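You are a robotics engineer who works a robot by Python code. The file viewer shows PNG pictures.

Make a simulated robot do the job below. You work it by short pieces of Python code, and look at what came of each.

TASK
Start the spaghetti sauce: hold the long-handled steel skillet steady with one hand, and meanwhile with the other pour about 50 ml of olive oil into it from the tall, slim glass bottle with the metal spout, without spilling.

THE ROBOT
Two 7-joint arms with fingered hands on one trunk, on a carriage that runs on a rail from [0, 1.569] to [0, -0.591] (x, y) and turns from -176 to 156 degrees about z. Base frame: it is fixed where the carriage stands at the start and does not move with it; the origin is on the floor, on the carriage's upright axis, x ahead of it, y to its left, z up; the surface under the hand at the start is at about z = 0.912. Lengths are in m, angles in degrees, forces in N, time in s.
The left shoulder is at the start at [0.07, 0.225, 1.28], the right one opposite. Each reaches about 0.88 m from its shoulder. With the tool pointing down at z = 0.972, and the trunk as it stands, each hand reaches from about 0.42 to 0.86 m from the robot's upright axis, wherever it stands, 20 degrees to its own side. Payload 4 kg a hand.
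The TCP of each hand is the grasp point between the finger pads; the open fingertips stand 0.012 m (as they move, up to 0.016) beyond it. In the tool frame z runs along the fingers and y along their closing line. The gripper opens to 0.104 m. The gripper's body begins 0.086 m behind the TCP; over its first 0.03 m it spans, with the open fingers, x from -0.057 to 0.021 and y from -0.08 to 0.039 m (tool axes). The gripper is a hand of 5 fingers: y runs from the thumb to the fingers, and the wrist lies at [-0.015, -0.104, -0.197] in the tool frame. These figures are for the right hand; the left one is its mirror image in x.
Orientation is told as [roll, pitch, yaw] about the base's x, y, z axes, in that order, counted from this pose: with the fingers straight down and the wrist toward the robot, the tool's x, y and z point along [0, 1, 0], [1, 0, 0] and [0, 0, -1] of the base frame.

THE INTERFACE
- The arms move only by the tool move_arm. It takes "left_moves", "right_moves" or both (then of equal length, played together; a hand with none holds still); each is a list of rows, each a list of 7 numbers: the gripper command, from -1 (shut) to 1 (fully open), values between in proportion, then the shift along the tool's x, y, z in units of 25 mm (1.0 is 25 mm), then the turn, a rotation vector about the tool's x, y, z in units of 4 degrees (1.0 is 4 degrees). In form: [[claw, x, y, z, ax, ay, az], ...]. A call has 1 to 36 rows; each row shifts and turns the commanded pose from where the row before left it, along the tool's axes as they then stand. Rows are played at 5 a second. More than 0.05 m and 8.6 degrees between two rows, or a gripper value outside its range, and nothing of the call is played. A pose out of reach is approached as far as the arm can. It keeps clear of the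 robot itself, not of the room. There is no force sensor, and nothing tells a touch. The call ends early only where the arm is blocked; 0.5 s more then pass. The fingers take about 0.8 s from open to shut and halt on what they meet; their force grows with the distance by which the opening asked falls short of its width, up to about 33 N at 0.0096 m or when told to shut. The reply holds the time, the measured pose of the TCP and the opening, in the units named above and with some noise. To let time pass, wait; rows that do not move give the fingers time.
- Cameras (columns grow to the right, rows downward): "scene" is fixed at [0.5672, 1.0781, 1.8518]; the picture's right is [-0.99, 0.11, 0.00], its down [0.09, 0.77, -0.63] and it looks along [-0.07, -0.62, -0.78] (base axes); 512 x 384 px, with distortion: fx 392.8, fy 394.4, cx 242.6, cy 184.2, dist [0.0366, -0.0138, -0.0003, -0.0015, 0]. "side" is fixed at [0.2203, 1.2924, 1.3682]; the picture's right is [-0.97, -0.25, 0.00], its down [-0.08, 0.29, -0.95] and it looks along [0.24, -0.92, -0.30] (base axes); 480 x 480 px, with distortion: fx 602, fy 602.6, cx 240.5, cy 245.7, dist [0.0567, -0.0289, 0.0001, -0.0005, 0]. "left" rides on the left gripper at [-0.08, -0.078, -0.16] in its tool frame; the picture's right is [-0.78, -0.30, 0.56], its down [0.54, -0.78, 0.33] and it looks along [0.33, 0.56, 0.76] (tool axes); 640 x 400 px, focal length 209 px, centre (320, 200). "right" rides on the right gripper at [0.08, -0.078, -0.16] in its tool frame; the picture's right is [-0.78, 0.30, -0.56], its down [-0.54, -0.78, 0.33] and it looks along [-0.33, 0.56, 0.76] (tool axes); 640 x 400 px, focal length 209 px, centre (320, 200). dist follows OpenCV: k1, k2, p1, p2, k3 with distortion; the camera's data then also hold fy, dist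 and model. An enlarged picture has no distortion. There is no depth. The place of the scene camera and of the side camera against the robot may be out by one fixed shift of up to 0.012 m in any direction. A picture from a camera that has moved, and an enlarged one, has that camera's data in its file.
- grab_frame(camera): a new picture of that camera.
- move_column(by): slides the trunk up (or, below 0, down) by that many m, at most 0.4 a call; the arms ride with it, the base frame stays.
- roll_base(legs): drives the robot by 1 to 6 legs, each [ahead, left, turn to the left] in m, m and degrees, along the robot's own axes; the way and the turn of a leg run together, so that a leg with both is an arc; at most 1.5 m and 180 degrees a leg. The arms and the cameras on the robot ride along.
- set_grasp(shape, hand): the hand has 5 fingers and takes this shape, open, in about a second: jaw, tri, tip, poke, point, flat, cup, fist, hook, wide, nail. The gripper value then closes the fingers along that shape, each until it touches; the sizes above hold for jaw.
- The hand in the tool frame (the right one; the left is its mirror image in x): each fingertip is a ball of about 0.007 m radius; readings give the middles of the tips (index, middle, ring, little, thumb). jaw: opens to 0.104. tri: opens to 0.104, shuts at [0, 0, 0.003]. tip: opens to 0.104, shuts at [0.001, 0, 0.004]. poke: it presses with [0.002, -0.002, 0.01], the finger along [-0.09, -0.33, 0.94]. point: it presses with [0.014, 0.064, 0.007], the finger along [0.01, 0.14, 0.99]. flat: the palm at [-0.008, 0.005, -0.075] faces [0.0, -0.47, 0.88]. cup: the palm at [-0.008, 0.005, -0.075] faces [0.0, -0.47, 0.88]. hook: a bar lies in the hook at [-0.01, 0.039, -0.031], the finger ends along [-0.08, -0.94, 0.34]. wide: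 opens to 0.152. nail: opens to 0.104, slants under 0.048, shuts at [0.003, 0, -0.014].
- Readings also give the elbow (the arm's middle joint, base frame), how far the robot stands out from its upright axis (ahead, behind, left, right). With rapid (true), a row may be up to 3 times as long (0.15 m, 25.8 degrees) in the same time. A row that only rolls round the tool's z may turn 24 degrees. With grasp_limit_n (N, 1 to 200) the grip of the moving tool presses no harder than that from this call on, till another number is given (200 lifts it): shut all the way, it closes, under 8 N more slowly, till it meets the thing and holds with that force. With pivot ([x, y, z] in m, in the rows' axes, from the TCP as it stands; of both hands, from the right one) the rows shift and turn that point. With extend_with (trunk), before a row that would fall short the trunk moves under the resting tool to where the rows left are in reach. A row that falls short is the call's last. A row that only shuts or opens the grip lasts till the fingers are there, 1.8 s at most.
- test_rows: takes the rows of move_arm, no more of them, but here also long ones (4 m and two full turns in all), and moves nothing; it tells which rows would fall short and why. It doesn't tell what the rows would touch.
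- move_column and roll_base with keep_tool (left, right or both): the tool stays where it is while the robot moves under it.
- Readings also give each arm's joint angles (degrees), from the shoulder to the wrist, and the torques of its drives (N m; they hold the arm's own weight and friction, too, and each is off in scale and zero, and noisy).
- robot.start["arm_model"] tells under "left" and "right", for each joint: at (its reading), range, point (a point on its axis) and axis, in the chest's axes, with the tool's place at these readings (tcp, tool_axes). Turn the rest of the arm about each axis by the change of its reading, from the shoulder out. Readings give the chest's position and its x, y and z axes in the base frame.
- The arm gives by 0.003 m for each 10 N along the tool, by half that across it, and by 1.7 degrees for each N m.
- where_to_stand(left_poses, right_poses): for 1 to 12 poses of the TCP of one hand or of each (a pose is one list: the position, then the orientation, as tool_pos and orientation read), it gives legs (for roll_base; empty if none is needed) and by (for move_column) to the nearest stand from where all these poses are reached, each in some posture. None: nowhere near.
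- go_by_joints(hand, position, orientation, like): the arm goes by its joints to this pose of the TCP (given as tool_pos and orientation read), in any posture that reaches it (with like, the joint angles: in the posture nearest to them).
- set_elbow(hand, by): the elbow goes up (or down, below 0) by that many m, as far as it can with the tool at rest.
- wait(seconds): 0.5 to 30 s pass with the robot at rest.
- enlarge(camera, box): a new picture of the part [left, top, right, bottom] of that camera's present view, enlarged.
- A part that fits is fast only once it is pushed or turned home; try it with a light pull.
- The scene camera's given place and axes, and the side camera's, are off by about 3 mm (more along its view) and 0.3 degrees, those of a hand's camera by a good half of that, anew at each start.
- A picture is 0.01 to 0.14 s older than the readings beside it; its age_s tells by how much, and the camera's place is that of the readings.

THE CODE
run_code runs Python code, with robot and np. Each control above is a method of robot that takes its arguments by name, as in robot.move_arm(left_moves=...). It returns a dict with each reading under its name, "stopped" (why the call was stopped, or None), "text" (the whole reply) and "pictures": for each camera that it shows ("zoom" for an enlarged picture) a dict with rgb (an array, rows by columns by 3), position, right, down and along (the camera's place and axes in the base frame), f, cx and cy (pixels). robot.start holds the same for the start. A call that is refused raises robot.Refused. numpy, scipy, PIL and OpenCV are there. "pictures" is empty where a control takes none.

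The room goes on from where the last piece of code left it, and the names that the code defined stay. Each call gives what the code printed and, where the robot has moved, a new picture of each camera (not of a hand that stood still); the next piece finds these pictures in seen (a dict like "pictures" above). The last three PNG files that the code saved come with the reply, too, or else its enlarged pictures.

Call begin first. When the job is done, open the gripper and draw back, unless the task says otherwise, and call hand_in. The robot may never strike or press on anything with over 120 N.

Request:
begin()

```text
The code runs in /workdir/runs/start0.
clock: 0.0
left_tool_pos: [0.3367, 0.4882, 1.2879]
left_orientation: [0.1, 0.0, 0.1]
left_gripper_width: 0.1038
left_shape: jaw
left_fingertips: [[-0.0065, 0.0581, 0.0032], [0.0111, 0.0585, 0.0035], [0.0284, 0.0602, 0.0005], [0.0425, 0.0563, -0.019], [-0.0005, -0.0589, 0.0016]]
left_joint angles: [55.2, 125.9, -33.9, 116.3, 117.5, -66.5, 4.2]
left_joint torques: [0.28, 7.62, 6.28, -3.21, 0.0, 0.78, -0.01]
left_elbow: [-0.0762, 0.5053, 1.3994]
right_tool_pos: [0.4456, 0.0768, 1.2689]
right_orientation: [0.2, -0.1, 0.0]
right_gripper_width: 0.1034
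right_shape: jaw
right_fingertips: [[0.0066, 0.0583, 0.0031], [-0.0114, 0.0577, 0.004], [-0.0279, 0.0587, -0.0003], [-0.0428, 0.0571, -0.0194], [-0.0002, -0.0596, 0.0021]]
right_joint angles: [113.0, 8.2, -78.9, 104.8, -101.4, 102.0, -85.9]
right_joint torques: [16.89, 3.91, 4.65, -2.84, -1.29, -0.05, 0.09]
right_elbow: [0.3829, -0.2535, 1.4186]
trunk travel left (down, up): [-0.775, 0.165]
robot x, y, heading: [0.0002, -0.0021, -0.1]
stands out: [0.521, 0.228, 1.789, 0.811]
chest position: [0.0007, -0.0006, 1.2803]
chest axes: [[1.0, 0.0, 0.0], [0.0, 1.0, 0.0], [0.0, 0.0, 1.0]]
at 0 s; pictures: scene, right, left, side
```

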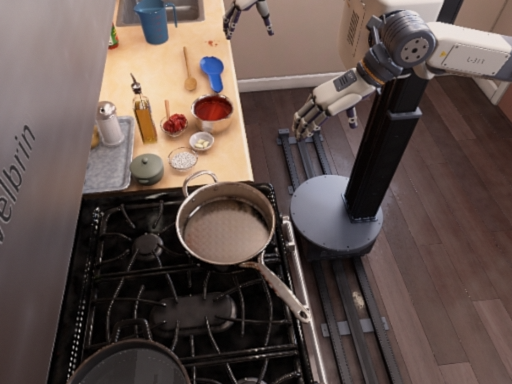

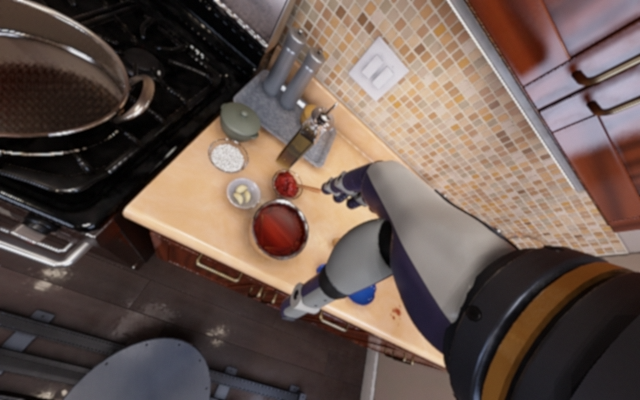

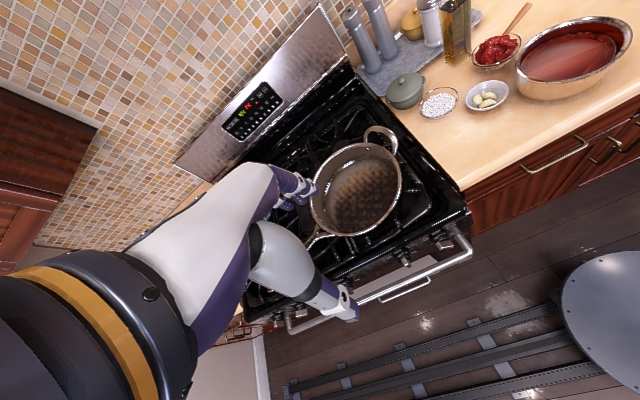

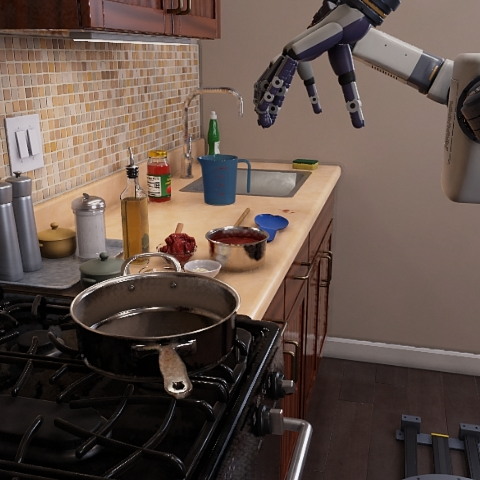

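```python
import numpy as np, json
from PIL import Image
st=robot.start
print([k for k in st.keys()])
print(json.dumps(st['arm_model'],default=lambda x: np.asarray(x).tolist()))
for c,p in st['pictures'].items():
    print(c,{k:(v if k!='rgb' else v.shape) for k,v in p.items()})
z1=robot.enlarge(camera='scene',box=[80,60,240,200])
z2=robot.enlarge(camera='side',box=[60,130,220,290])
z3=robot.enlarge(camera='scene',box=[150,160,330,340])
print(z1['text'])
for z in (z1,z2,z3):
    print({k:(v if k!='rgb' else v.shape) for k,v in z['pictures']['zoom'].items()})
```

```text
['stopped', 'text', 'clock', 'left_tool_pos', 'left_orientation', 'left_gripper_width', 'left_shape', 'left_fingertips', 'left_joint angles', 'left_joint torques', 'left_elbow', 'right_tool_pos', 'right_orientation', 'right_gripper_width', 'right_shape', 'right_fingertips', 'right_joint angles', 'right_joint torques', 'right_elbow', 'trunk travel left (down, up)', 'robot x, y, heading', 'stands out', 'chest position', 'chest axes', 'pictures', 'arm_model']
{"left": {"at": [55.19, 125.91, -33.87, 116.3, 117.48, -66.47, 4.16], "range": [[-66.0, 170.0], [-23.0, 147.0], [-147.0, 147.0], [2.0, 144.0], [-164.0, 164.0], [-115.0, 115.0], [-172.0, 172.0]], "point": [[0.07, 0.155, 0.0], [0.07, 0.225, 0.0], [0.0208, 0.3076, 0.0342], [-0.0769, 0.5069, 0.1223], [0.0213, 0.5176, 0.1558], [0.2325, 0.5032, 0.2063], [0.2656, 0.5033, 0.1624]], "axis": [[0.0, -1.0, 0.0], [0.5708, 0.0, 0.8211], [0.4816, -0.8099, -0.3348], [0.2341, 0.487, -0.8414], [-0.9705, 0.0658, -0.2318], [-0.057, -0.9974, -0.0447], [-0.6021, -0.0014, 0.7984]], "slides": [false, false, false, false, false, false, false], "tcp": [0.337, 0.4886, 0.0091], "tool_axes": [[-0.001, 1.0, 0.001], [1.0, 0.001, 0.0004], [0.0004, 0.001, -1.0]]}, "right": {"at": [113.05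, 8.18, -78.88, 104.83, -101.37, 102.02, -85.88], "range": [[-66.0, 170.0], [-23.0, 147.0], [-147.0, 147.0], [2.0, 144.0], [-164.0, 164.0], [-115.0, 115.0], [-172.0, 172.0]], "point": [[0.07, -0.155, 0.0], [0.07, -0.225, 0.0], [0.1629, -0.2395, 0.0395], [0.3807, -0.2539, 0.1364], [0.3799, -0.1519, 0.1579], [0.3404, 0.0604, 0.1852], [0.3735, 0.0605, 0.1413]], "axis": [[0.0, -1.0, 0.0], [0.3915, 0.0, -0.9202], [0.9108, -0.1423, 0.3875], [-0.4094, -0.1909, 0.8922], [-0.1819, 0.9753, 0.1252], [-0.7958, -0.0712, -0.6014], [0.6028, 0.0015, -0.7979]], "slides": [false, false, false, false, false, false, false], "tcp": [0.445, 0.0757, -0.0119], "tool_axes": [[-0.0004, 1.0, 0.0016], [1.0, 0.0004, 0.0013], [0.0013, 0.0016, -1.0]]}}
scene {'position': array([0.5672, 1.0781, 1.8518]), 'right': array([-0.9937,  0.1124,  0.    ]), 'down': array([ 0.0874,  0.7725, -0.6289]), 'along': array([-0.0707, -0.625 , -0.7775]), 'f': 392.8, 'cx': 242.6, 'cy': 184.2, 'fy': 394.4, 'dist': array([ 0.0366, -0.0138, -0.0003, -0.0015,  0.    ]), 'model': 'radial', 'age_s': 0.04, 'rgb': (384, 512, 3)}
right {'position': array([0.3668, 0.1552, 1.4298]), 'right': array([ 0.2965, -0.7764,  0.5561]), 'down': array([-0.7755, -0.5356, -0.3343]), 'along': array([ 0.5574, -0.3322, -0.7609]), 'f': 208.9, 'cx': 320.0, 'cy': 200.0, 'age_s': 0.052, 'rgb': (400, 640, 3)}
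left {'position': array([0.2594, 0.4079, 1.4497]), 'right': array([-0.2956, -0.7755, -0.5578]), 'down': array([-0.7772,  0.5347, -0.3315]), 'along': array([ 0.5554,  0.3355, -0.7609]), 'f': 208.9, 'cx': 320.0, 'cy': 200.0, 'age_s': 0.04, 'rgb': (400, 640, 3)}
side {'position': array([0.2203, 1.2924, 1.3682]), 'right': array([-0.9673, -0.2535,  0.    ]), 'down': array([-0.0771,  0.2942, -0.9526]), 'along': array([ 0.2415, -0.9215, -0.3042]), 'f': 602.0, 'cx': 240.5, 'cy': 245.7, 'fy': 602.6, 'dist': array([ 0.0567, -0.0289,  0.0001, -0.0005,  0.    ]), 'model': 'radial', 'age_s': 0.04, 'rgb': (480, 480, 3)}
2.76 times; it has an f, cx and cy of its own
{'position': array([0.5672, 1.0781, 1.8518]), 'right': array([-0.9937,  0.1124,  0.    ]), 'down': array([ 0.0874,  0.7725, -0.6289]), 'along': array([-0.0707, -0.625 , -0.7775]), 'f': 1085.1, 'cx': 482.2, 'cy': 340.4, 'age_s': 0.04, 'rgb': (384, 512, 3)}
{'position': array([0.2203, 1.2924, 1.3682]), 'right': array([-0.9673, -0.2535,  0.    ]), 'down': array([-0.0771,  0.2942, -0.9526]), 'along': array([ 0.2415, -0.9215, -0.3042]), 'f': 1811.4, 'cx': 540.8, 'cy': 346.9, 'age_s': 0.04, 'rgb': (480, 480, 3)}
{'position': array([0.5672, 1.0781, 1.8518]), 'right': array([-0.9937,  0.1124,  0.    ]), 'down': array([ 0.0874,  0.7725, -0.6289]), 'along': array([-0.0707, -0.625 , -0.7775]), 'f': 845.0, 'cx': 261.3, 'cy': 51.7, 'age_s': 0.04, 'rgb': (384, 512, 3)}
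at 0 s; pictures: 002_zoom.png, 003_zoom.png, 004_zoom.png
```

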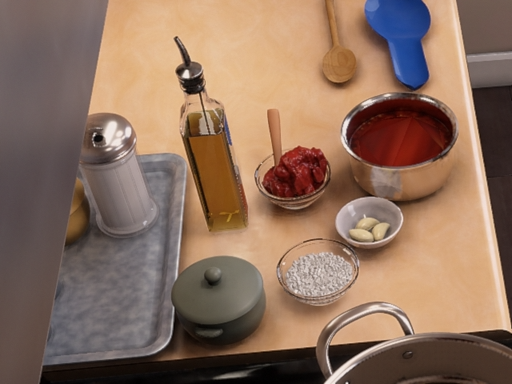

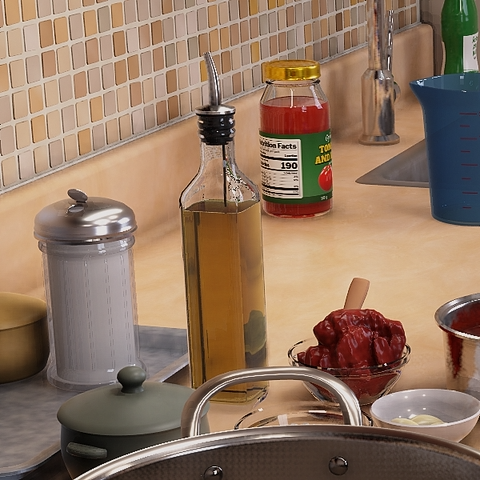

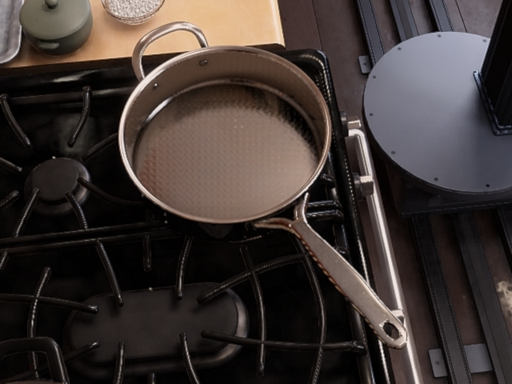

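```python
import cv2
from scipy.spatial.transform import Rotation as Rot
np.set_printoptions(precision=4,suppress=True)
def ray(p,u,v):
    fx=p['f']; fy=p.get('fy',fx)
    if 'dist' in p and p['dist'] is not None:
        K=np.array([[fx,0,p['cx']],[0,fy,p['cy']],[0,0,1]])
        xy=cv2.undistortPoints(np.array([[[u,v]]],float),K,np.array(p['dist'],float))[0,0]
    else:
        xy=np.array([(u-p['cx'])/fx,(v-p['cy'])/fy])
    d=xy[0]*np.array(p['right'])+xy[1]*np.array(p['down'])+np.array(p['along'])
    return np.array(p['position'],float),d/np.linalg.norm(d)
def proj(p,X):
    X=np.atleast_2d(X)-np.array(p['position'])
    x=X@np.array(p['right']);y=X@np.array(p['down']);z=X@np.array(p['along'])
    x=x/z;y=y/z
    if 'dist' in p and p['dist'] is not None:
        k1,k2,p1,p2,k3=p['dist'];r2=x*x+y*y
        s=1+k1*r2+k2*r2**2+k3*r2**3
        x,y=x*s+2*p1*x*y+p2*(r2+2*x*x),y*s+p1*(r2+2*y*y)+2*p2*x*y
    return np.stack([p['cx']+p['f']*x,p['cy']+p.get('fy',p['f'])*y],-1).squeeze()
def tri(*obs):
    A=np.zeros((3,3));b=np.zeros(3);rs=[]
    for p,u,v in obs:
        o,d=ray(p,u,v);M=np.eye(3)-np.outer(d,d);A+=M;b+=M@o;rs.append((o,M))
    X=np.linalg.solve(A,b)
    return X,[round(float(np.linalg.norm(M@(X-o))),4) for o,M in rs]
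def onz(p,u,v,z):
    o,d=ray(p,u,v);return o+d*(z-o[2])/d[2]
def zoom(cam,box):
    return robot.enlarge(camera=cam,box=box)['pictures']['zoom']
def save(p,name,scale=2,pts=None,grid=None):
    im=p['rgb'] if isinstance(p,dict) else p
    im=cv2.resize(np.ascontiguousarray(im).astype(np.uint8),None,fx=scale,fy=scale,interpolation=cv2.INTER_CUBIC)
    if pts is not None:
        for q in np.atleast_2d(proj(p,pts)):
            if np.all(np.abs(q)<1e4): cv2.circle(im,(int(round((q[0]+.5)*scale-.5)),int(round((q[1]+.5)*scale-.5))),2,(0,255,0),-1)
    Image.fromarray(im).save(name)
Z1,Z2,Z3=[z['pictures']['zoom'] for z in (z1,z2,z3)]
print('spout tip',tri((Z1,177,39),(Z2,207,54)))
print('cap top',tri((Z1,189,69),(Z2,215,108)))
print('sugar knob',tri((Z1,97,134),(Z2,77,194)))
print('lid knob',tri((Z1,213,273),(Z2,131,375)))
print('spoon end',tri((Z1,273,111),(Z2,360,281)))
Z4=zoom('side',[60,240,260,440])
Z5=zoom('right',[240,90,360,190])
Z6=zoom('left',[400,0,520,90])
```

```text
spout tip (array([0.7756, 0.1028, 1.1755]), [0.0021, 0.0021])
cap top (array([0.7716, 0.1025, 1.137 ]), [0.0024, 0.0024])
sugar knob (array([0.8834, 0.1123, 1.0688]), [0.0005, 0.0005])
lid knob (array([0.769 , 0.2593, 0.9864]), [0.003, 0.003])
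spoon end (array([ 0.7076, -0.012 ,  0.9821]), [0.003, 0.003])
at 0 s; pictures: 005_zoom.png, 006_zoom.png, 007_zoom.png
```

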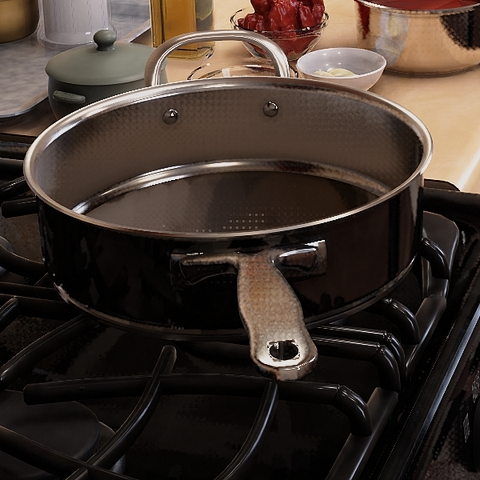

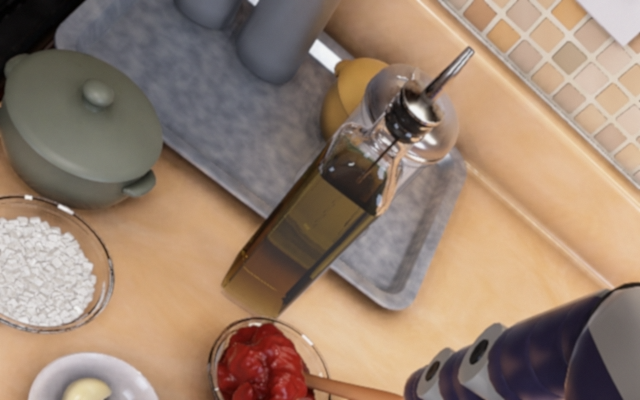

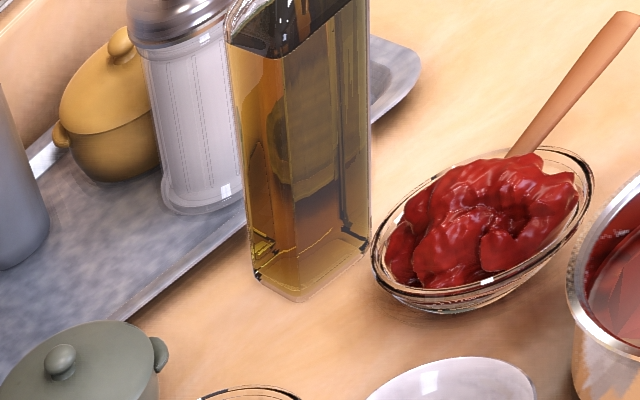

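```python
print('lid knob hands',tri((Z5,97,94),(Z6,60,361)))
print('lid knob fixed',tri((Z1,213,275),(Z2,131,376)))
print('lid knob all',tri((Z5,97,94),(Z6,60,361),(Z1,213,275),(Z2,131,376)))
print('spout tip',tri((Z5,470,50),(Z1,177,39)),tri((Z5,470,50),(Z2,207,54)))
Z7=zoom('side',[100,135,170,205])
Z8=zoom('side',[100,205,170,275])
Z9=zoom('scene',[105,70,190,150])
```

```text
lid knob hands (array([0.7834, 0.2475, 0.9823]), [0.0015, 0.0015])
lid knob fixed (array([0.7685, 0.2615, 0.9862]), [0.0024, 0.0024])
lid knob all (array([0.7759, 0.2498, 0.9832]), [0.007, 0.0031, 0.009, 0.0025])
spout tip (array([0.7778, 0.0941, 1.1792]), [0.0074, 0.0074]) (array([0.7869, 0.0888, 1.1761]), [0.0046, 0.0046])
at 0 s; pictures: 008_zoom.png, 009_zoom.png, 010_zoom.png
```

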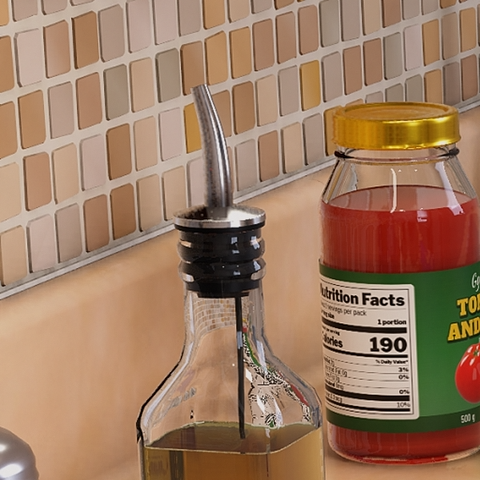

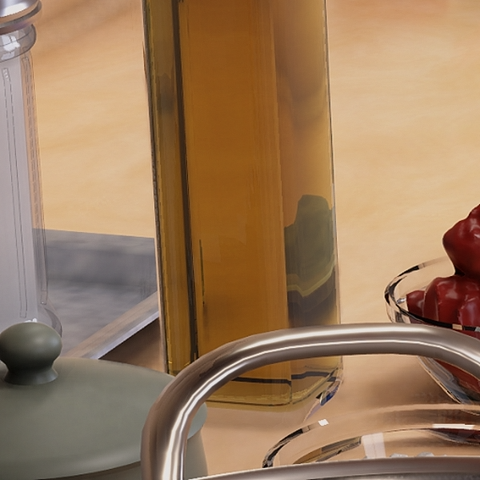

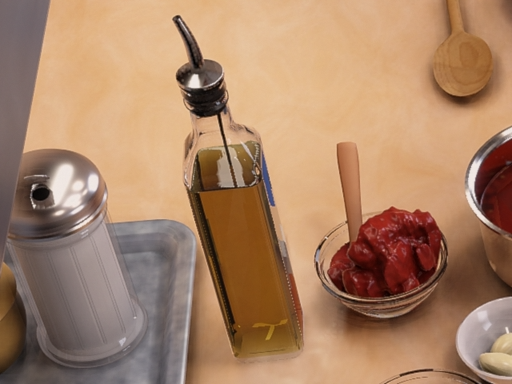

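```python
from scipy.optimize import least_squares
AM=robot.start['arm_model']
R0=np.array([[0,1,0],[1,0,0],[0,0,-1.]]).T
def ori2R(o): return Rot.from_euler('xyz',o,degrees=True).as_matrix()@R0
def R2ori(R): return Rot.from_matrix(R@R0.T).as_euler('xyz',degrees=True)
def fk(hand,q,chest=np.zeros(3),CA=np.eye(3),full=False):
    m=AM[hand];R=np.eye(3);t=np.zeros(3);pts=[]
    for i in range(7):
        a=np.array(m['axis'][i]);a=a/np.linalg.norm(a);p=np.array(m['point'][i])
        pts.append(chest+CA@(R@p+t))
        Ri=Rot.from_rotvec(a*np.radians(q[i]-m['at'][i])).as_matrix()
        t=R@(p-Ri@p)+t;R=R@Ri
    P=chest+CA@(R@np.array(m['tcp'])+t);Rt=CA@R@np.array(m['tool_axes']).T
    return (P,Rt,pts) if full else (P,Rt)
S0=robot.start['pictures']
# pan rim points
rimS=[(Z3,119,138),(Z3,331,130),(Z3,225,46),(Z3,220,222),(Z3,145,76),(Z3,300,68),(Z3,150,197),(Z3,305,193)]
rimD=[(Z4,24,168),(Z4,433,153),(Z4,230,79),(Z4,215,238),(Z4,100,101),(Z4,370,95),(Z4,90,224),(Z4,370,212)]
def res(x):
    return [np.linalg.norm(onz(p,u,v,x[2])[:2]-x[:2])-x[3] for p,u,v in rimS+rimD]
r=least_squares(res,[.57,.48,1.0,.12]);print('rim',r.x,np.round(r.fun,3))
print('handle hole',tri((Z3,391,330),(Z4,283,350)))
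print('handle root',tri((Z3,298,226),(Z4,256,262)))
print('rivet',tri((Z3,204,62),(Z4,271,108)),tri((Z3,156,86),(Z4,171,115)))
print('helper top',tri((Z3,168,27),(Z4,220,35)))
for n,(u,v) in dict(bl=(236,359),br=(302,352)).items(): print(n,onz(Z9,u,v,0.914))
print('left cam base corners',[onz(Z6,u,v,0.912) for u,v in [(253,276),(300,303),(370,250)]])
print('right cam base corners',[onz(Z5,u,v,0.912) for u,v in [(220,290),(272,321)]])
print('pot',tri((Z1,399,135),(S0['side'],237,236)))
print('paste top',tri((Z1,300,160),(Z2,360,315)))
print('cab corner',[onz(S0['side'],220,38,z) for z in (1.39,1.40,1.42)])
save(S0['side'],'a.png',2);save(S0['scene'],'b.png',2)
```

```text
rim [0.5489 0.5166 1.0151 0.1256] [-0.002  0.002  0.001 -0.003  0.001  0.005 -0.004  0.002  0.003 -0.004
 -0.001 -0.001  0.005 -0.005  0.002  0.001]
handle hole (array([0.4123, 0.7938, 1.054 ]), [0.0031, 0.0031])
handle root (array([0.4807, 0.6548, 1.0154]), [0.0022, 0.0022])
rivet (array([0.5674, 0.4029, 0.9979]), [0.0033, 0.0033]) (array([0.6295, 0.4342, 0.9981]), [0.0027, 0.0027])
helper top (array([0.6109, 0.3787, 1.0416]), [0.0062, 0.0062])
bl [0.7903 0.1208 0.914 ]
br [0.7452 0.1191 0.914 ]
left cam base corners [array([0.807 , 0.1124, 0.912 ]), array([0.7621, 0.1107, 0.912 ]), array([0.7624, 0.067 , 0.912 ])]
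right cam base corners [array([0.766 , 0.1118, 0.912 ]), array([0.7704, 0.0664, 0.912 ])]
pot (array([0.5537, 0.0465, 0.9797]), [0.0013, 0.0013])
paste top (array([0.6739, 0.0833, 0.9836]), [0.0018, 0.0018])
cab corner [array([0.5168, 0.2924, 1.39  ]), array([ 0.6528, -0.1663,  1.4   ]), array([ 0.9249, -1.0838,  1.42  ])]
at 0 s; pictures: a.png, b.png
```

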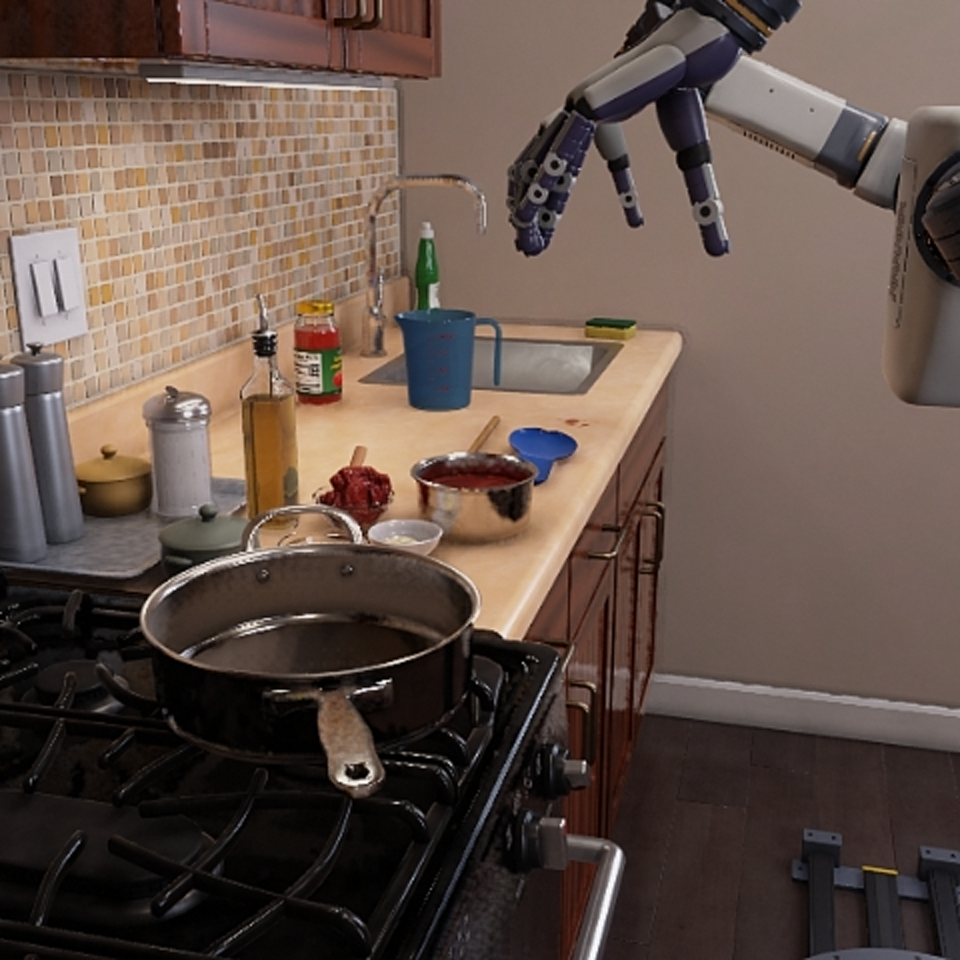

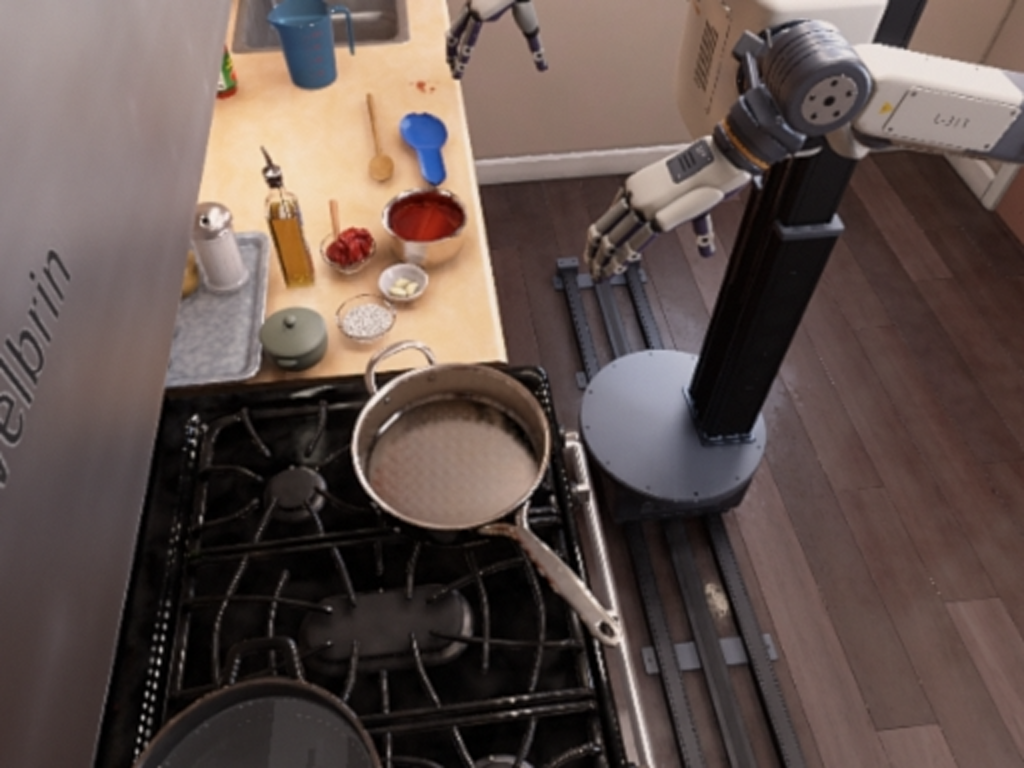

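```python
def Rz(a): return Rot.from_euler('z',a,degrees=True).as_matrix()
def Ry(a): return Rot.from_euler('y',a,degrees=True).as_matrix()
def Rx(a): return Rot.from_euler('x',a,degrees=True).as_matrix()
def Rv(ax,a): ax=np.array(ax,float);return Rot.from_rotvec(ax/np.linalg.norm(ax)*np.radians(a)).as_matrix()
Rside=np.array([[0,0,1],[0,-1,0],[1,0,0.]]).T   # x up, y right, z ahead
def ik(hand,P,R,q0,chest,w=0.002,qref=None):
    lo,hi=np.array(AM[hand]['range']).T
    qref=np.array(q0 if qref is None else qref,float)
    def f(q):
        p,r=fk(hand,q,chest)
        return np.r_[(p-P)*10,Rot.from_matrix(r@R.T).as_rotvec()*3,w*np.radians(q-qref)]
    s=least_squares(f,np.clip(q0,lo+1,hi-1),bounds=(lo,hi))
    p,r,pts=fk(hand,s.x,chest,full=True)
    return s.x,np.linalg.norm(p-P),np.degrees(np.linalg.norm(Rot.from_matrix(r@R.T).as_rotvec())),pts
pitch=23
Rg=Ry(pitch)@Rside
Pg=np.array([0.787,0.089,1.028])
print('grasp ori',R2ori(Rg))
tipb=np.array([0.79,0.089,1.176])
tip_t=Rg.T@(tipb-Pg)
def pourpose(tip,yaw,az,tilt):
    R=Rv([-np.sin(np.radians(az)),np.cos(np.radians(az)),0],tilt)@Rz(yaw)@Rg
    return np.array(tip)-R@tip_t,R
for ry in (0.25,0.35,0.45):
    ch=np.array([0,ry,1.28])
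    q=np.array(AM['right']['at'])
    q,e1,e2,pts=ik('right',Pg,Rg,q,ch);print('ry',ry,'grasp',q.round(0),round(e1,4),round(e2,1),'elbow',pts[3])
    for yaw,az in ((45,90),(60,75),(30,90),(60,90),(45,60)):
        qq=q.copy()
        for tilt in (0,45,90,110,130):
            P,R=pourpose([0.56,0.5,1.06+max(0,(90-tilt))/90*0.25],yaw,az,tilt)
            qq,e1,e2,pts=ik('right',P,R,qq,ch)
            if tilt in(0,110,130): print('  ',yaw,az,tilt,qq.round(0),round(e1,4),round(e2,1),'wrist',pts[5].round(2),'elbow',pts[3].round(2),'g_tool',(R.T@[0,0,-1]).round(2))
```

```text
grasp ori [ 67.   0. -90.]
ry 0.25 grasp [  79.   12. -106.   62. -164.   84.    6.] 0.0 0.0 elbow [ 0.3989 -0.0273  1.2087]
   45 90 0 [  90.  -14.  -99.   88. -161.   93.   -4.] 0.0 0.0 wrist [0.35 0.44 1.23] elbow [0.4  0.13 1.28] g_tool [-0.92  0.    0.39]
   45 90 110 [ 100.  -23. -122.   83. -149.  113.  -88.] 0.0 0.0 wrist [0.35 0.44 1.15] elbow [0.37 0.17 1.32] g_tool [ 0.57 -0.66  0.48]
   45 90 130 [  95.  -23. -115.   79. -164.  115. -119.] 0.007 1.3 wrist [0.35 0.46 1.17] elbow [0.38 0.17 1.3 ] g_tool [ 0.8  -0.54  0.25]
   60 75 0 [  92.   -5. -101.   95. -163.   76.   -7.] 0.0 0.0 wrist [0.37 0.39 1.23] elbow [0.41 0.07 1.29] g_tool [-0.92  0.    0.39]
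   60 75 110 [ 101.  -23. -109.   68. -119.  115.  -99.] 0.0212 3.8 wrist [0.41 0.48 1.25] elbow [0.37 0.18 1.33] g_tool [ 0.67 -0.24  0.7 ]
   60 75 130 [ 107.  -23. -111.   68. -120.  115. -117.] 0.0669 12.0 wrist [0.41 0.48 1.27] elbow [0.36 0.18 1.36] g_tool [ 0.88 -0.2   0.43]
   30 90 0 [  84.  -23.  -95.   76. -164.  106.   -5.] 0.0005 0.1 wrist [0.34 0.49 1.23] elbow [0.37 0.18 1.25] g_tool [-0.92  0.    0.39]
   30 90 110 [  98.  -23. -130.   85. -160.  115.  -81.] 0.0133 2.5 wrist [0.35 0.41 1.1 ] elbow [0.38 0.17 1.31] g_tool [ 0.5  -0.81  0.3 ]
   30 90 130 [ 103.  -23. -127.   88. -164.  115. -104.] 0.0164 2.6 wrist [0.34 0.42 1.13] elbow [0.37 0.17 1.34] g_tool [ 0.74 -0.66  0.1 ]
   60 90 0 [  92.   -5. -101.   95. -163.   76.   -7.] 0.0 0.0 wrist [0.37 0.39 1.23] elbow [0.41 0.07 1.29] g_tool [-0.92  0.    0.39]
   60 90 110 [ 103.  -23. -118.   78. -134.  107.  -95.] 0.0 0.0 wrist [0.37 0.46 1.19] elbow [0.37 0.17 1.34] g_tool [ 0.63 -0.47  0.62]
   60 90 130 [  90.  -23. -104.   70. -164.  115. -131.] 0.0152 3.0 wrist [0.38 0.49 1.21] elbow [0.38 0.18 1.28] g_tool [ 0.85 -0.38  0.36]
   45 60 0 [  90.  -14.  -99.   88. -161.   93.   -4.] 0.0 0.0 wrist [0.35 0.44 1.23] elbow [0.4  0.13 1.28] g_tool [-0.92  0.    0.39]
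   45 60 110 [ 108.  -23. -113.   70. -100.  115.  -85.] 0.0522 9.5 wrist [0.41 0.47 1.26] elbow [0.36 0.17 1.37] g_tool [ 0.67 -0.24  0.7 ]
   45 60 130 [ 114.  -23. -116.   69.  -98.  115. -105.] 0.0991 18.0 wrist [0.42 0.47 1.29] elbow [0.35 0.17 1.4 ] g_tool [ 0.88 -0.2   0.43]
ry 0.35 grasp [  82.   25. -111.   69. -164.   78.    9.] 0.0 0.0 elbow [0.3826 0.0005 1.2273]
   45 90 0 [  94.    2. -103.  107. -160.   94.    1.] 0.0 0.0 wrist [0.35 0.44 1.23] elbow [0.41 0.13 1.3 ] g_tool [-0.92  0.    0.39]
   45 90 110 [ 113.  -16. -134.  103. -138.  109.  -70.] 0.0 0.0 wrist [0.35 0.44 1.15] elbow [0.37 0.24 1.39] g_tool [ 0.57 -0.66  0.48]
   45 90 130 [ 117.  -23. -134.   98. -135.  109.  -91.] 0.0 0.0 wrist [0.35 0.47 1.16] elbow [0.35 0.27 1.41] g_tool [ 0.8  -0.54  0.25]
   60 75 0 [  97.   11. -107.  111. -164.   75.   -1.] 0.0 0.0 wrist [0.37 0.39 1.23] elbow [0.41 0.08 1.32] g_tool [-0.92  0.    0.39]
   60 75 110 [ 111.  -15. -119.   84. -107.  110.  -89.] 0.0 0.0 wrist [0.41 0.51 1.24] elbow [0.38 0.23 1.39] g_tool [ 0.67 -0.24  0.7 ]
   60 75 130 [ 113.  -23. -122.   73. -108.  115. -111.] 0.0153 2.9 wrist [0.42 0.55 1.24] elbow [0.36 0.27 1.39] g_tool [ 0.88 -0.2   0.43]
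   30 90 0 [  92.   -7. -101.   98. -156.  109.    5.] 0.0 0.0 wrist [0.34 0.5  1.23] elbow [0.4  0.19 1.29] g_tool [-0.92  0.    0.39]
   30 90 110 [ 112.  -23. -144.  103. -142.  115.  -57.] 0.0027 0.6 wrist [0.34 0.42 1.1 ] elbow [0.36 0.27 1.38] g_tool [ 0.5  -0.81  0.3 ]
   30 90 130 [ 114.  -23. -140.  102. -149.  115.  -83.] 0.0021 0.4 wrist [0.34 0.44 1.12] elbow [0.36 0.27 1.39] g_tool [ 0.74 -0.66  0.1 ]
   60 90 0 [  97.   11. -107.  111. -164.   75.   -1.] 0.0 0.0 wrist [0.37 0.39 1.23] elbow [0.41 0.08 1.32] g_tool [-0.92  0.    0.39]
   60 90 110 [ 117.  -15. -129.   99. -124.  100.  -80.] 0.0 0.0 wrist [0.37 0.46 1.19] elbow [0.37 0.23 1.41] g_tool [ 0.63 -0.47  0.62]
   60 90 130 [ 119.  -23. -129.   90. -122.  104. -101.] 0.0 0.0 wrist [0.37 0.51 1.2 ] elbow [0.35 0.27 1.42] g_tool [ 0.85 -0.38  0.36]
   45 60 0 [  94.    2. -103.  107. -160.   94.    1.] 0.0 0.0 wrist [0.35 0.44 1.23] elbow [0.41 0.13 1.3 ] g_tool [-0.92  0.    0.39]
   45 60 110 [ 112.  -23. -122.   74.  -91.  115.  -82.] 0.0011 0.2 wrist [0.42 0.55 1.24] elbow [0.36 0.27 1.39] g_tool [ 0.67 -0.24  0.7 ]
   45 60 130 [ 117.  -23. -125.   72.  -91.  115. -103.] 0.046 8.9 wrist [0.44 0.54 1.26] elbow [0.35 0.27 1.41] g_tool [ 0.88 -0.2   0.43]
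ry 0.45 grasp [  85.   34. -117.   70. -164.   68.   11.] 0.0 0.0 elbow [0.3595 0.0487 1.2469]
   45 90 0 [  99.   18. -109.  121. -161.   90.    5.] 0.0 0.0 wrist [0.35 0.44 1.23] elbow [0.4  0.14 1.33] g_tool [-0.92  0.    0.39]
   45 90 110 [ 117.   -6. -142.  117. -142.  108.  -62.] 0.0 0.0 wrist [0.35 0.44 1.15] elbow [0.38 0.28 1.42] g_tool [ 0.57 -0.66  0.48]
   45 90 130 [ 123.  -15. -142.  114. -137.  108.  -79.] 0.0 0.0 wrist [0.35 0.47 1.16] elbow [0.35 0.32 1.44] g_tool [ 0.8  -0.54  0.25]
   60 75 0 [ 122.   14. -133.  123. -164.   64.   25.] 0.0037 1.3 wrist [0.37 0.39 1.23] elbow [0.36 0.15 1.45] g_tool [-0.92  0.    0.39]
   60 75 110 [ 133.  -17. -141.  102.  -90.   82.  -80.] 0.0 0.0 wrist [0.41 0.51 1.24] elbow [0.32 0.34 1.49] g_tool [ 0.67 -0.24  0.7 ]
   60 75 130 [ 128.  -23. -139.   89.  -90.   98. -102.] 0.0 0.0 wrist [0.42 0.57 1.23] elbow [0.32 0.37 1.46] g_tool [ 0.88 -0.2   0.43]
   30 90 0 [  97.    8. -106.  115. -154.  107.   11.] 0.0 0.0 wrist [0.34 0.5  1.23] elbow [0.41 0.19 1.32] g_tool [-0.92  0.    0.39]
   30 90 110 [ 114.   -9. -147.  116. -151.  115.  -55.] 0.0132 3.4 wrist [0.35 0.43 1.11] elbow [0.38 0.29 1.4 ] g_tool [ 0.5  -0.81  0.3 ]
   30 90 130 [ 119.  -14. -147.  116. -152.  115.  -74.] 0.008 2.0 wrist [0.35 0.44 1.13] elbow [0.36 0.32 1.43] g_tool [ 0.74 -0.66  0.1 ]
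   60 90 0 [ 122.   14. -133.  123. -164.   64.   25.] 0.0037 1.3 wrist [0.37 0.39 1.23] elbow [0.36 0.15 1.45] g_tool [-0.92  0.    0.39]
   60 90 110 [ 130.  -14. -145.  114. -121.   85.  -65.] 0.0 0.0 wrist [0.37 0.46 1.19] elbow [0.33 0.32 1.48] g_tool [ 0.63 -0.47  0.62]
   60 90 130 [ 133.  -22. -143.  108. -114.   90.  -85.] 0.0 0.0 wrist [0.37 0.51 1.2 ] elbow [0.31 0.37 1.48] g_tool [ 0.85 -0.38  0.36]
   45 60 0 [  99.   18. -109.  121. -161.   90.    5.] 0.0 0.0 wrist [0.35 0.44 1.23] elbow [0.4  0.14 1.33] g_tool [-0.92  0.    0.39]
   45 60 110 [ 114.   -7. -122.   94.  -96.  115.  -76.] 0.0 0.0 wrist [0.42 0.55 1.24] elbow [0.38 0.28 1.4 ] g_tool [ 0.67 -0.24  0.7 ]
   45 60 130 [ 120.  -22. -134.   78.  -86.  115. -101.] 0.0 0.0 wrist [0.45 0.61 1.23] elbow [0.35 0.37 1.42] g_tool [ 0.88 -0.2   0.43]
at 0 s; pictures: none, as the robot has not moved
```

```python
def show(r,keys=('clock','stopped','left_tool_pos','left_orientation','left_gripper_width','right_tool_pos','right_orientation','right_gripper_width','left_joint angles','right_joint angles','robot x, y, heading','chest position')):
    for k in keys: print(k,':',r.get(k))
def grab(c): return robot.grab_frame(camera=c)['pictures'][c]
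A1=zoom('right',[250,100,350,170])
r=robot.roll_base(legs=[[0,0.2,0]]);show(r)
B_r=grab('right');B_l=grab('left')
save(B_r,'a.png',2);save(B_l,'b.png',2)
```

```text
clock : 2.3
stopped : None
left_tool_pos : [0.3378, 0.6931, 1.2897]
left_orientation : [0.1, 0.0, 0.1]
left_gripper_width : 0.1038
right_tool_pos : [0.4458, 0.2794, 1.2675]
right_orientation : [0.2, -0.1, 0.0]
right_gripper_width : 0.1034
left_joint angles : [55.2, 125.9, -33.9, 116.3, 117.5, -66.5, 4.2]
right_joint angles : [113.0, 8.2, -78.9, 104.8, -101.4, 102.0, -85.9]
robot x, y, heading : [-0.001, 0.2049, 0.2]
chest position : [0.0006, 0.2043, 1.2801]
at 2 s; pictures: scene, right, left, side, a.png, b.png
```

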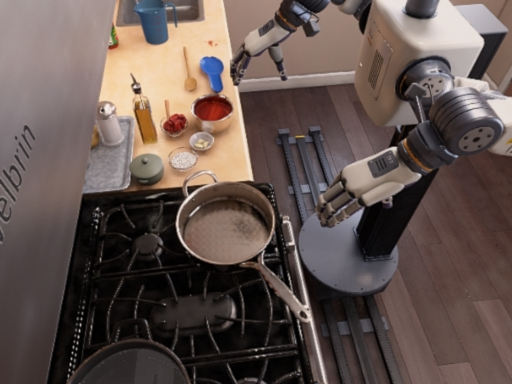

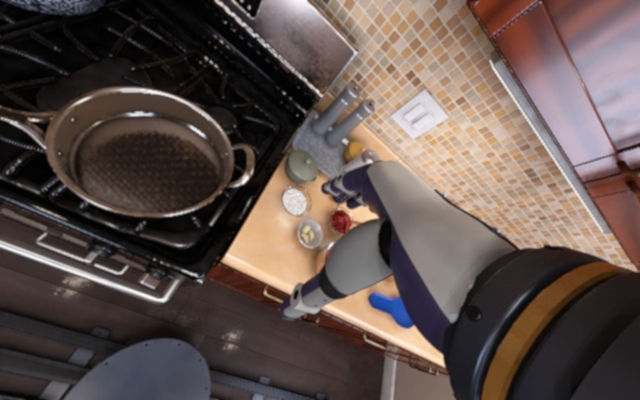

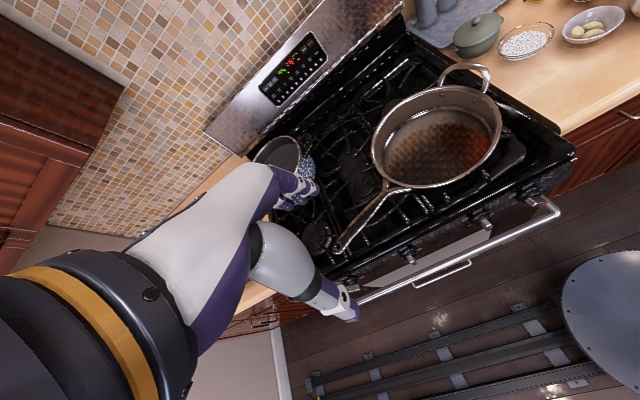

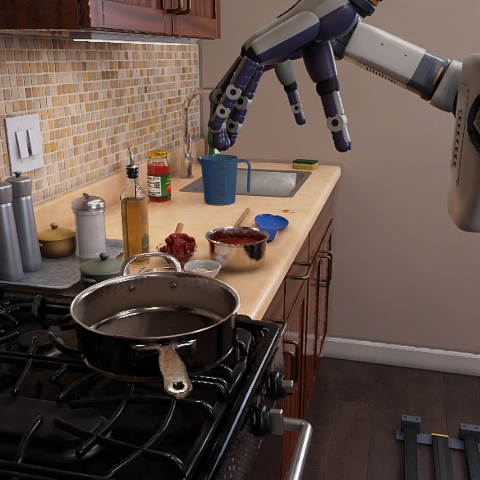

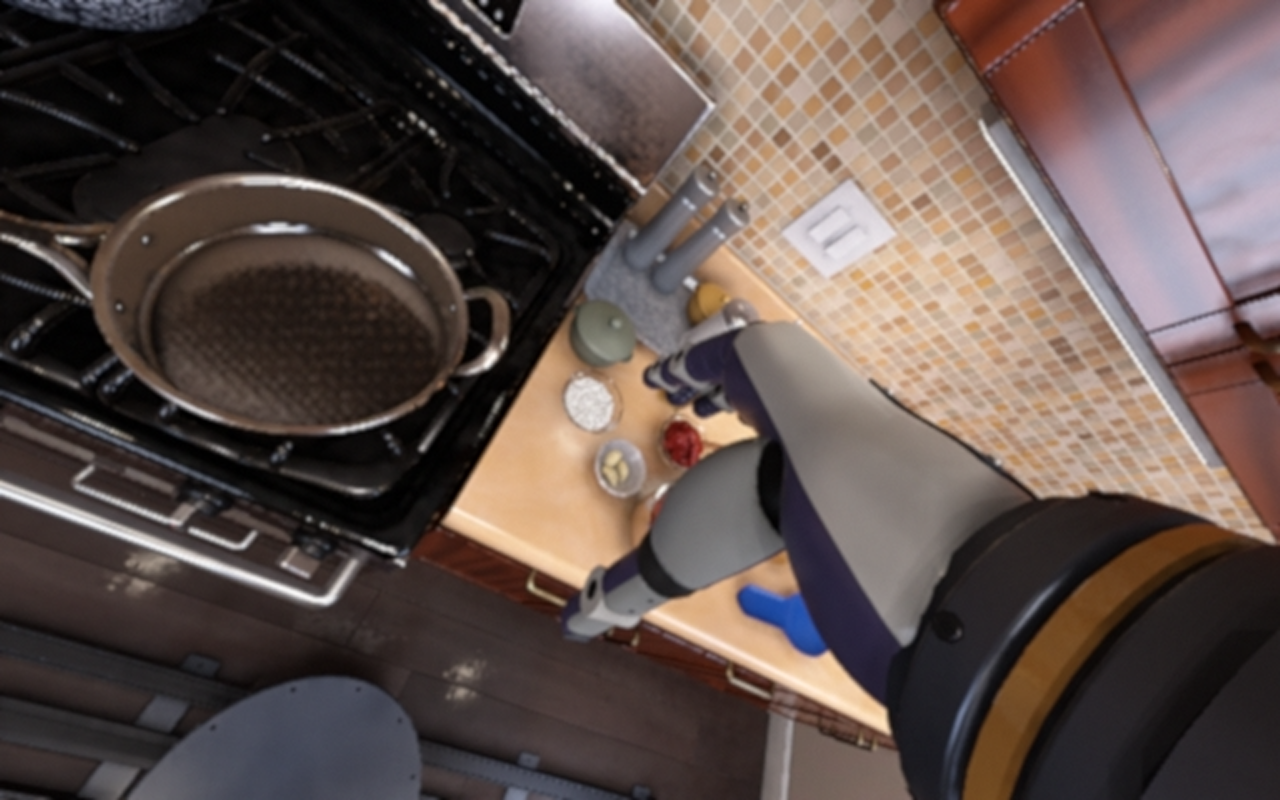

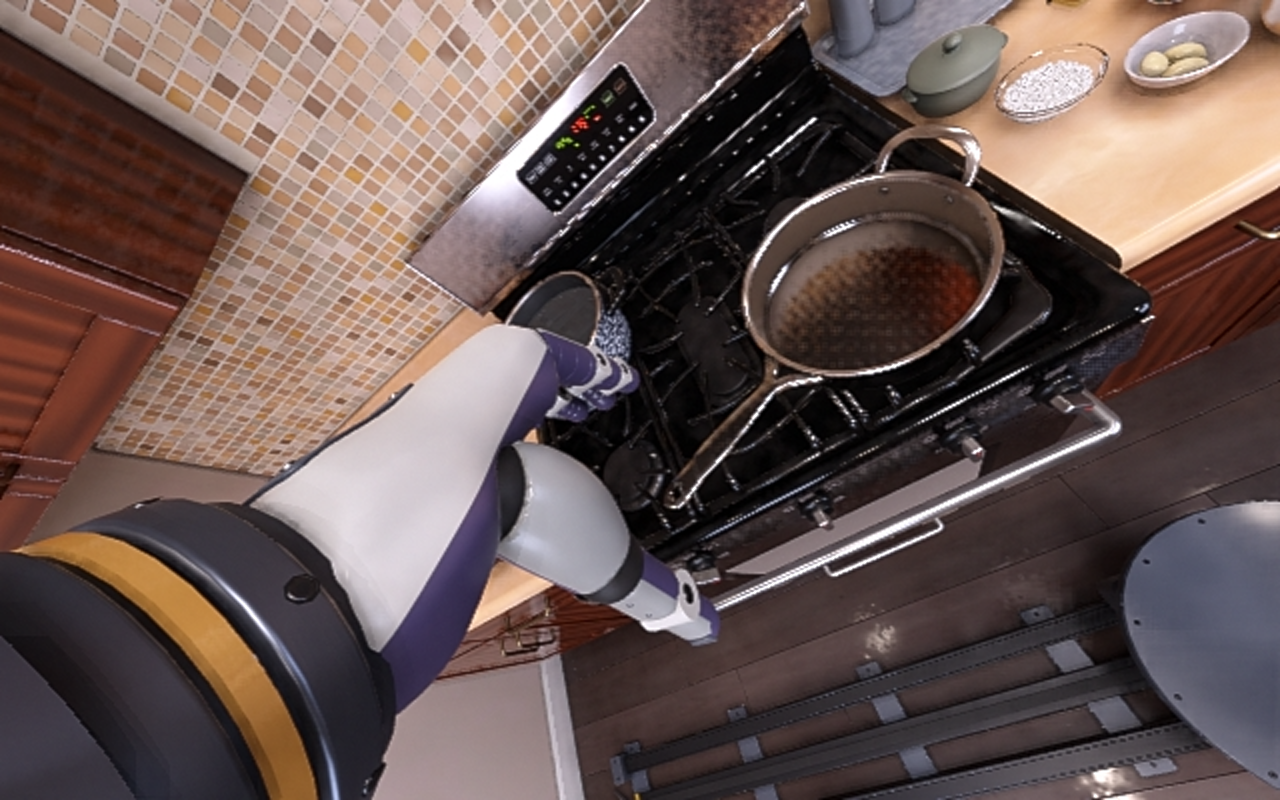

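```python
H1=zoom('left',[300,160,460,260])
r=robot.roll_base(legs=[[0,0.215,0]]);show(r)
C_l=grab('left');C_r=grab('right')
hh=np.array([[0.42,0.785,1.05],[0.49,0.645,1.012]])
print(proj(C_l,hh),proj(C_r,hh))
c=proj(C_l,hh).mean(0)
H2=zoom('left',[int(c[0]-96),int(c[1]-60),int(c[0]+96),int(c[1]+60)])
H3=zoom('scene',[225,240,335,330])
```

```text
clock : 4.6
stopped : None
left_tool_pos : [0.3396, 0.9052, 1.2889]
left_orientation : [0.2, 0.0, -0.2]
left_gripper_width : 0.1038
right_tool_pos : [0.4444, 0.4918, 1.2681]
right_orientation : [0.1, -0.1, -0.3]
right_gripper_width : 0.1034
left_joint angles : [55.2, 125.9, -33.9, 116.3, 117.5, -66.5, 4.2]
right_joint angles : [113.0, 8.2, -78.9, 104.8, -101.4, 102.0, -85.9]
robot x, y, heading : [0.0018, 0.4193, -0.3]
chest position : [-0.0008, 0.419, 1.2796]
[[433.3493 193.1957]
 [484.1564 132.5241]] [[ 14.0046 175.7861]
 [173.7698 202.2035]]
at 5 s; pictures: scene, right, left, side, 016_zoom.png, 020_zoom.png, 021_zoom.png
```

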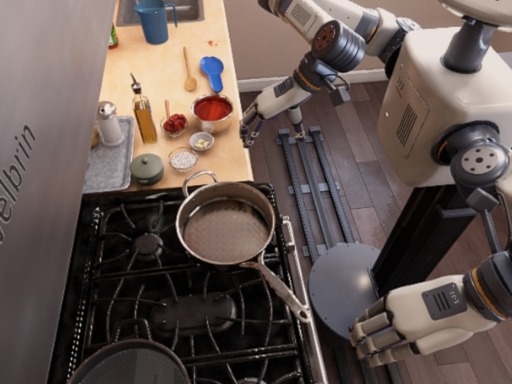

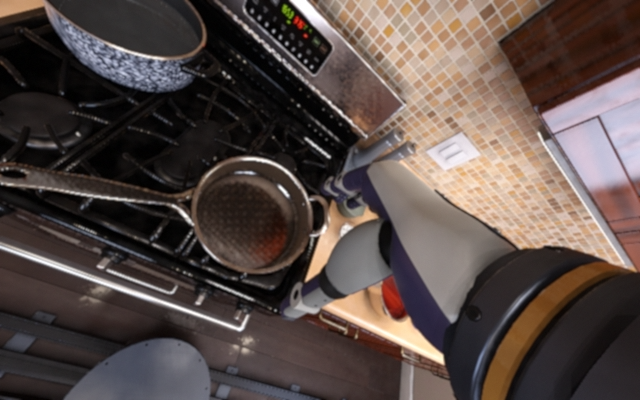

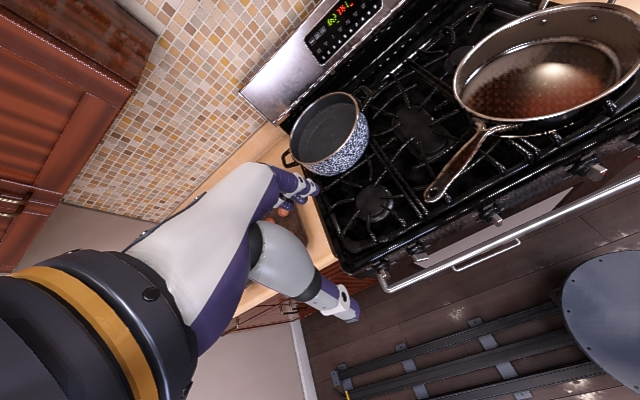

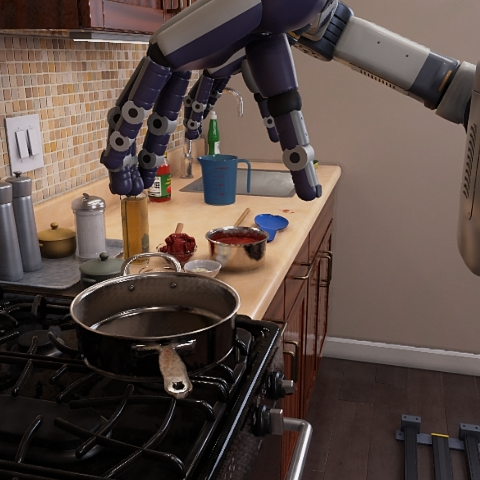

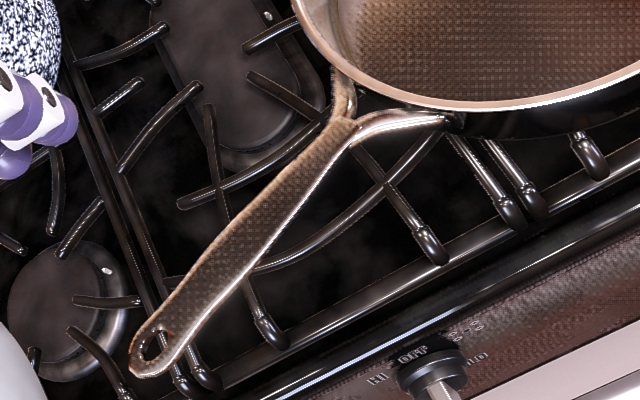

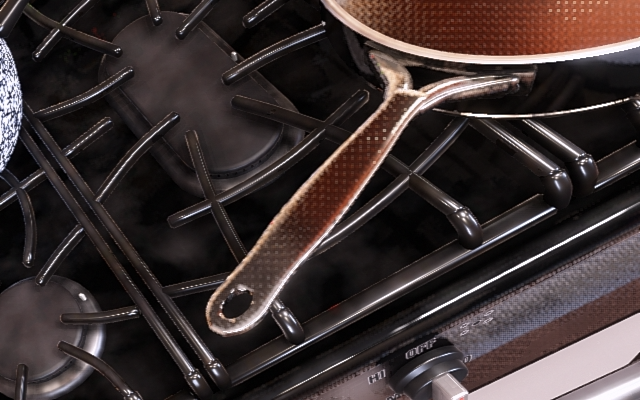

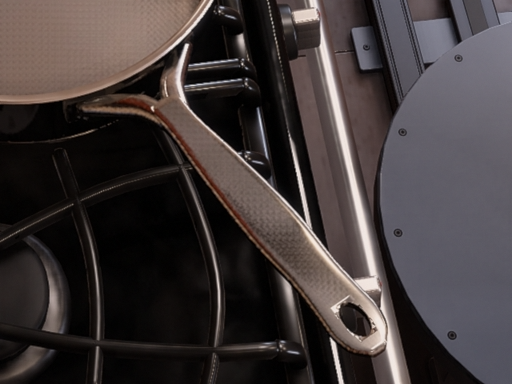

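```python
H4=zoom('right',[0,130,200,255])
print('hole',tri((H1,152,346),(H2,237,303),(C_r,13,173)))
print('fork',tri((H1,350,121),(H2,408,92),(C_r,174,200)))
print('hole fixed',tri((H3,355,319),(Z4,283,350)))
print('fork fixed',tri((H3,165,100),(Z4,255,255)))
def half(u): return (u+0.5)/2-0.5
rim=[(B_l,half(u),half(v)) for u,v in [(743,297),(1003,240),(900,172),(850,376),(790,213),(960,324),(770,356),(975,190)]]+[(B_r,half(u),half(v)) for u,v in [(92,280),(245,175),(468,322),(300,434),(150,200),(410,222),(150,382),(420,400)]]+[(C_r,u,v) for u,v in [(192,208),(243,156),(313,222),(258,273)]]
def res(x):
    return [np.linalg.norm(onz(p,u,v,x[2])[:2]-x[:2])-x[3] for p,u,v in rim]
rr=least_squares(res,[.57,.48,1.0,.12]);print('rim',rr.x,np.round(rr.fun,3))
```

```text
hole (array([0.4205, 0.7857, 1.0527]), [0.0006, 0.0009, 0.0014])
fork (array([0.4914, 0.6429, 1.0184]), [0.0035, 0.0008, 0.0029])
hole fixed (array([0.4122, 0.7941, 1.0542]), [0.003, 0.003])
fork fixed (array([0.4824, 0.65  , 1.0171]), [0.0029, 0.0029])
rim [0.5602 0.5085 1.0183 0.1261] [-0.002  0.001 -0.002  0.002 -0.002 -0.002  0.001  0.001 -0.     0.001
  0.    -0.    -0.     0.003 -0.002 -0.003  0.    -0.     0.001  0.001]
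at 5 s; pictures: 023_zoom.png
```

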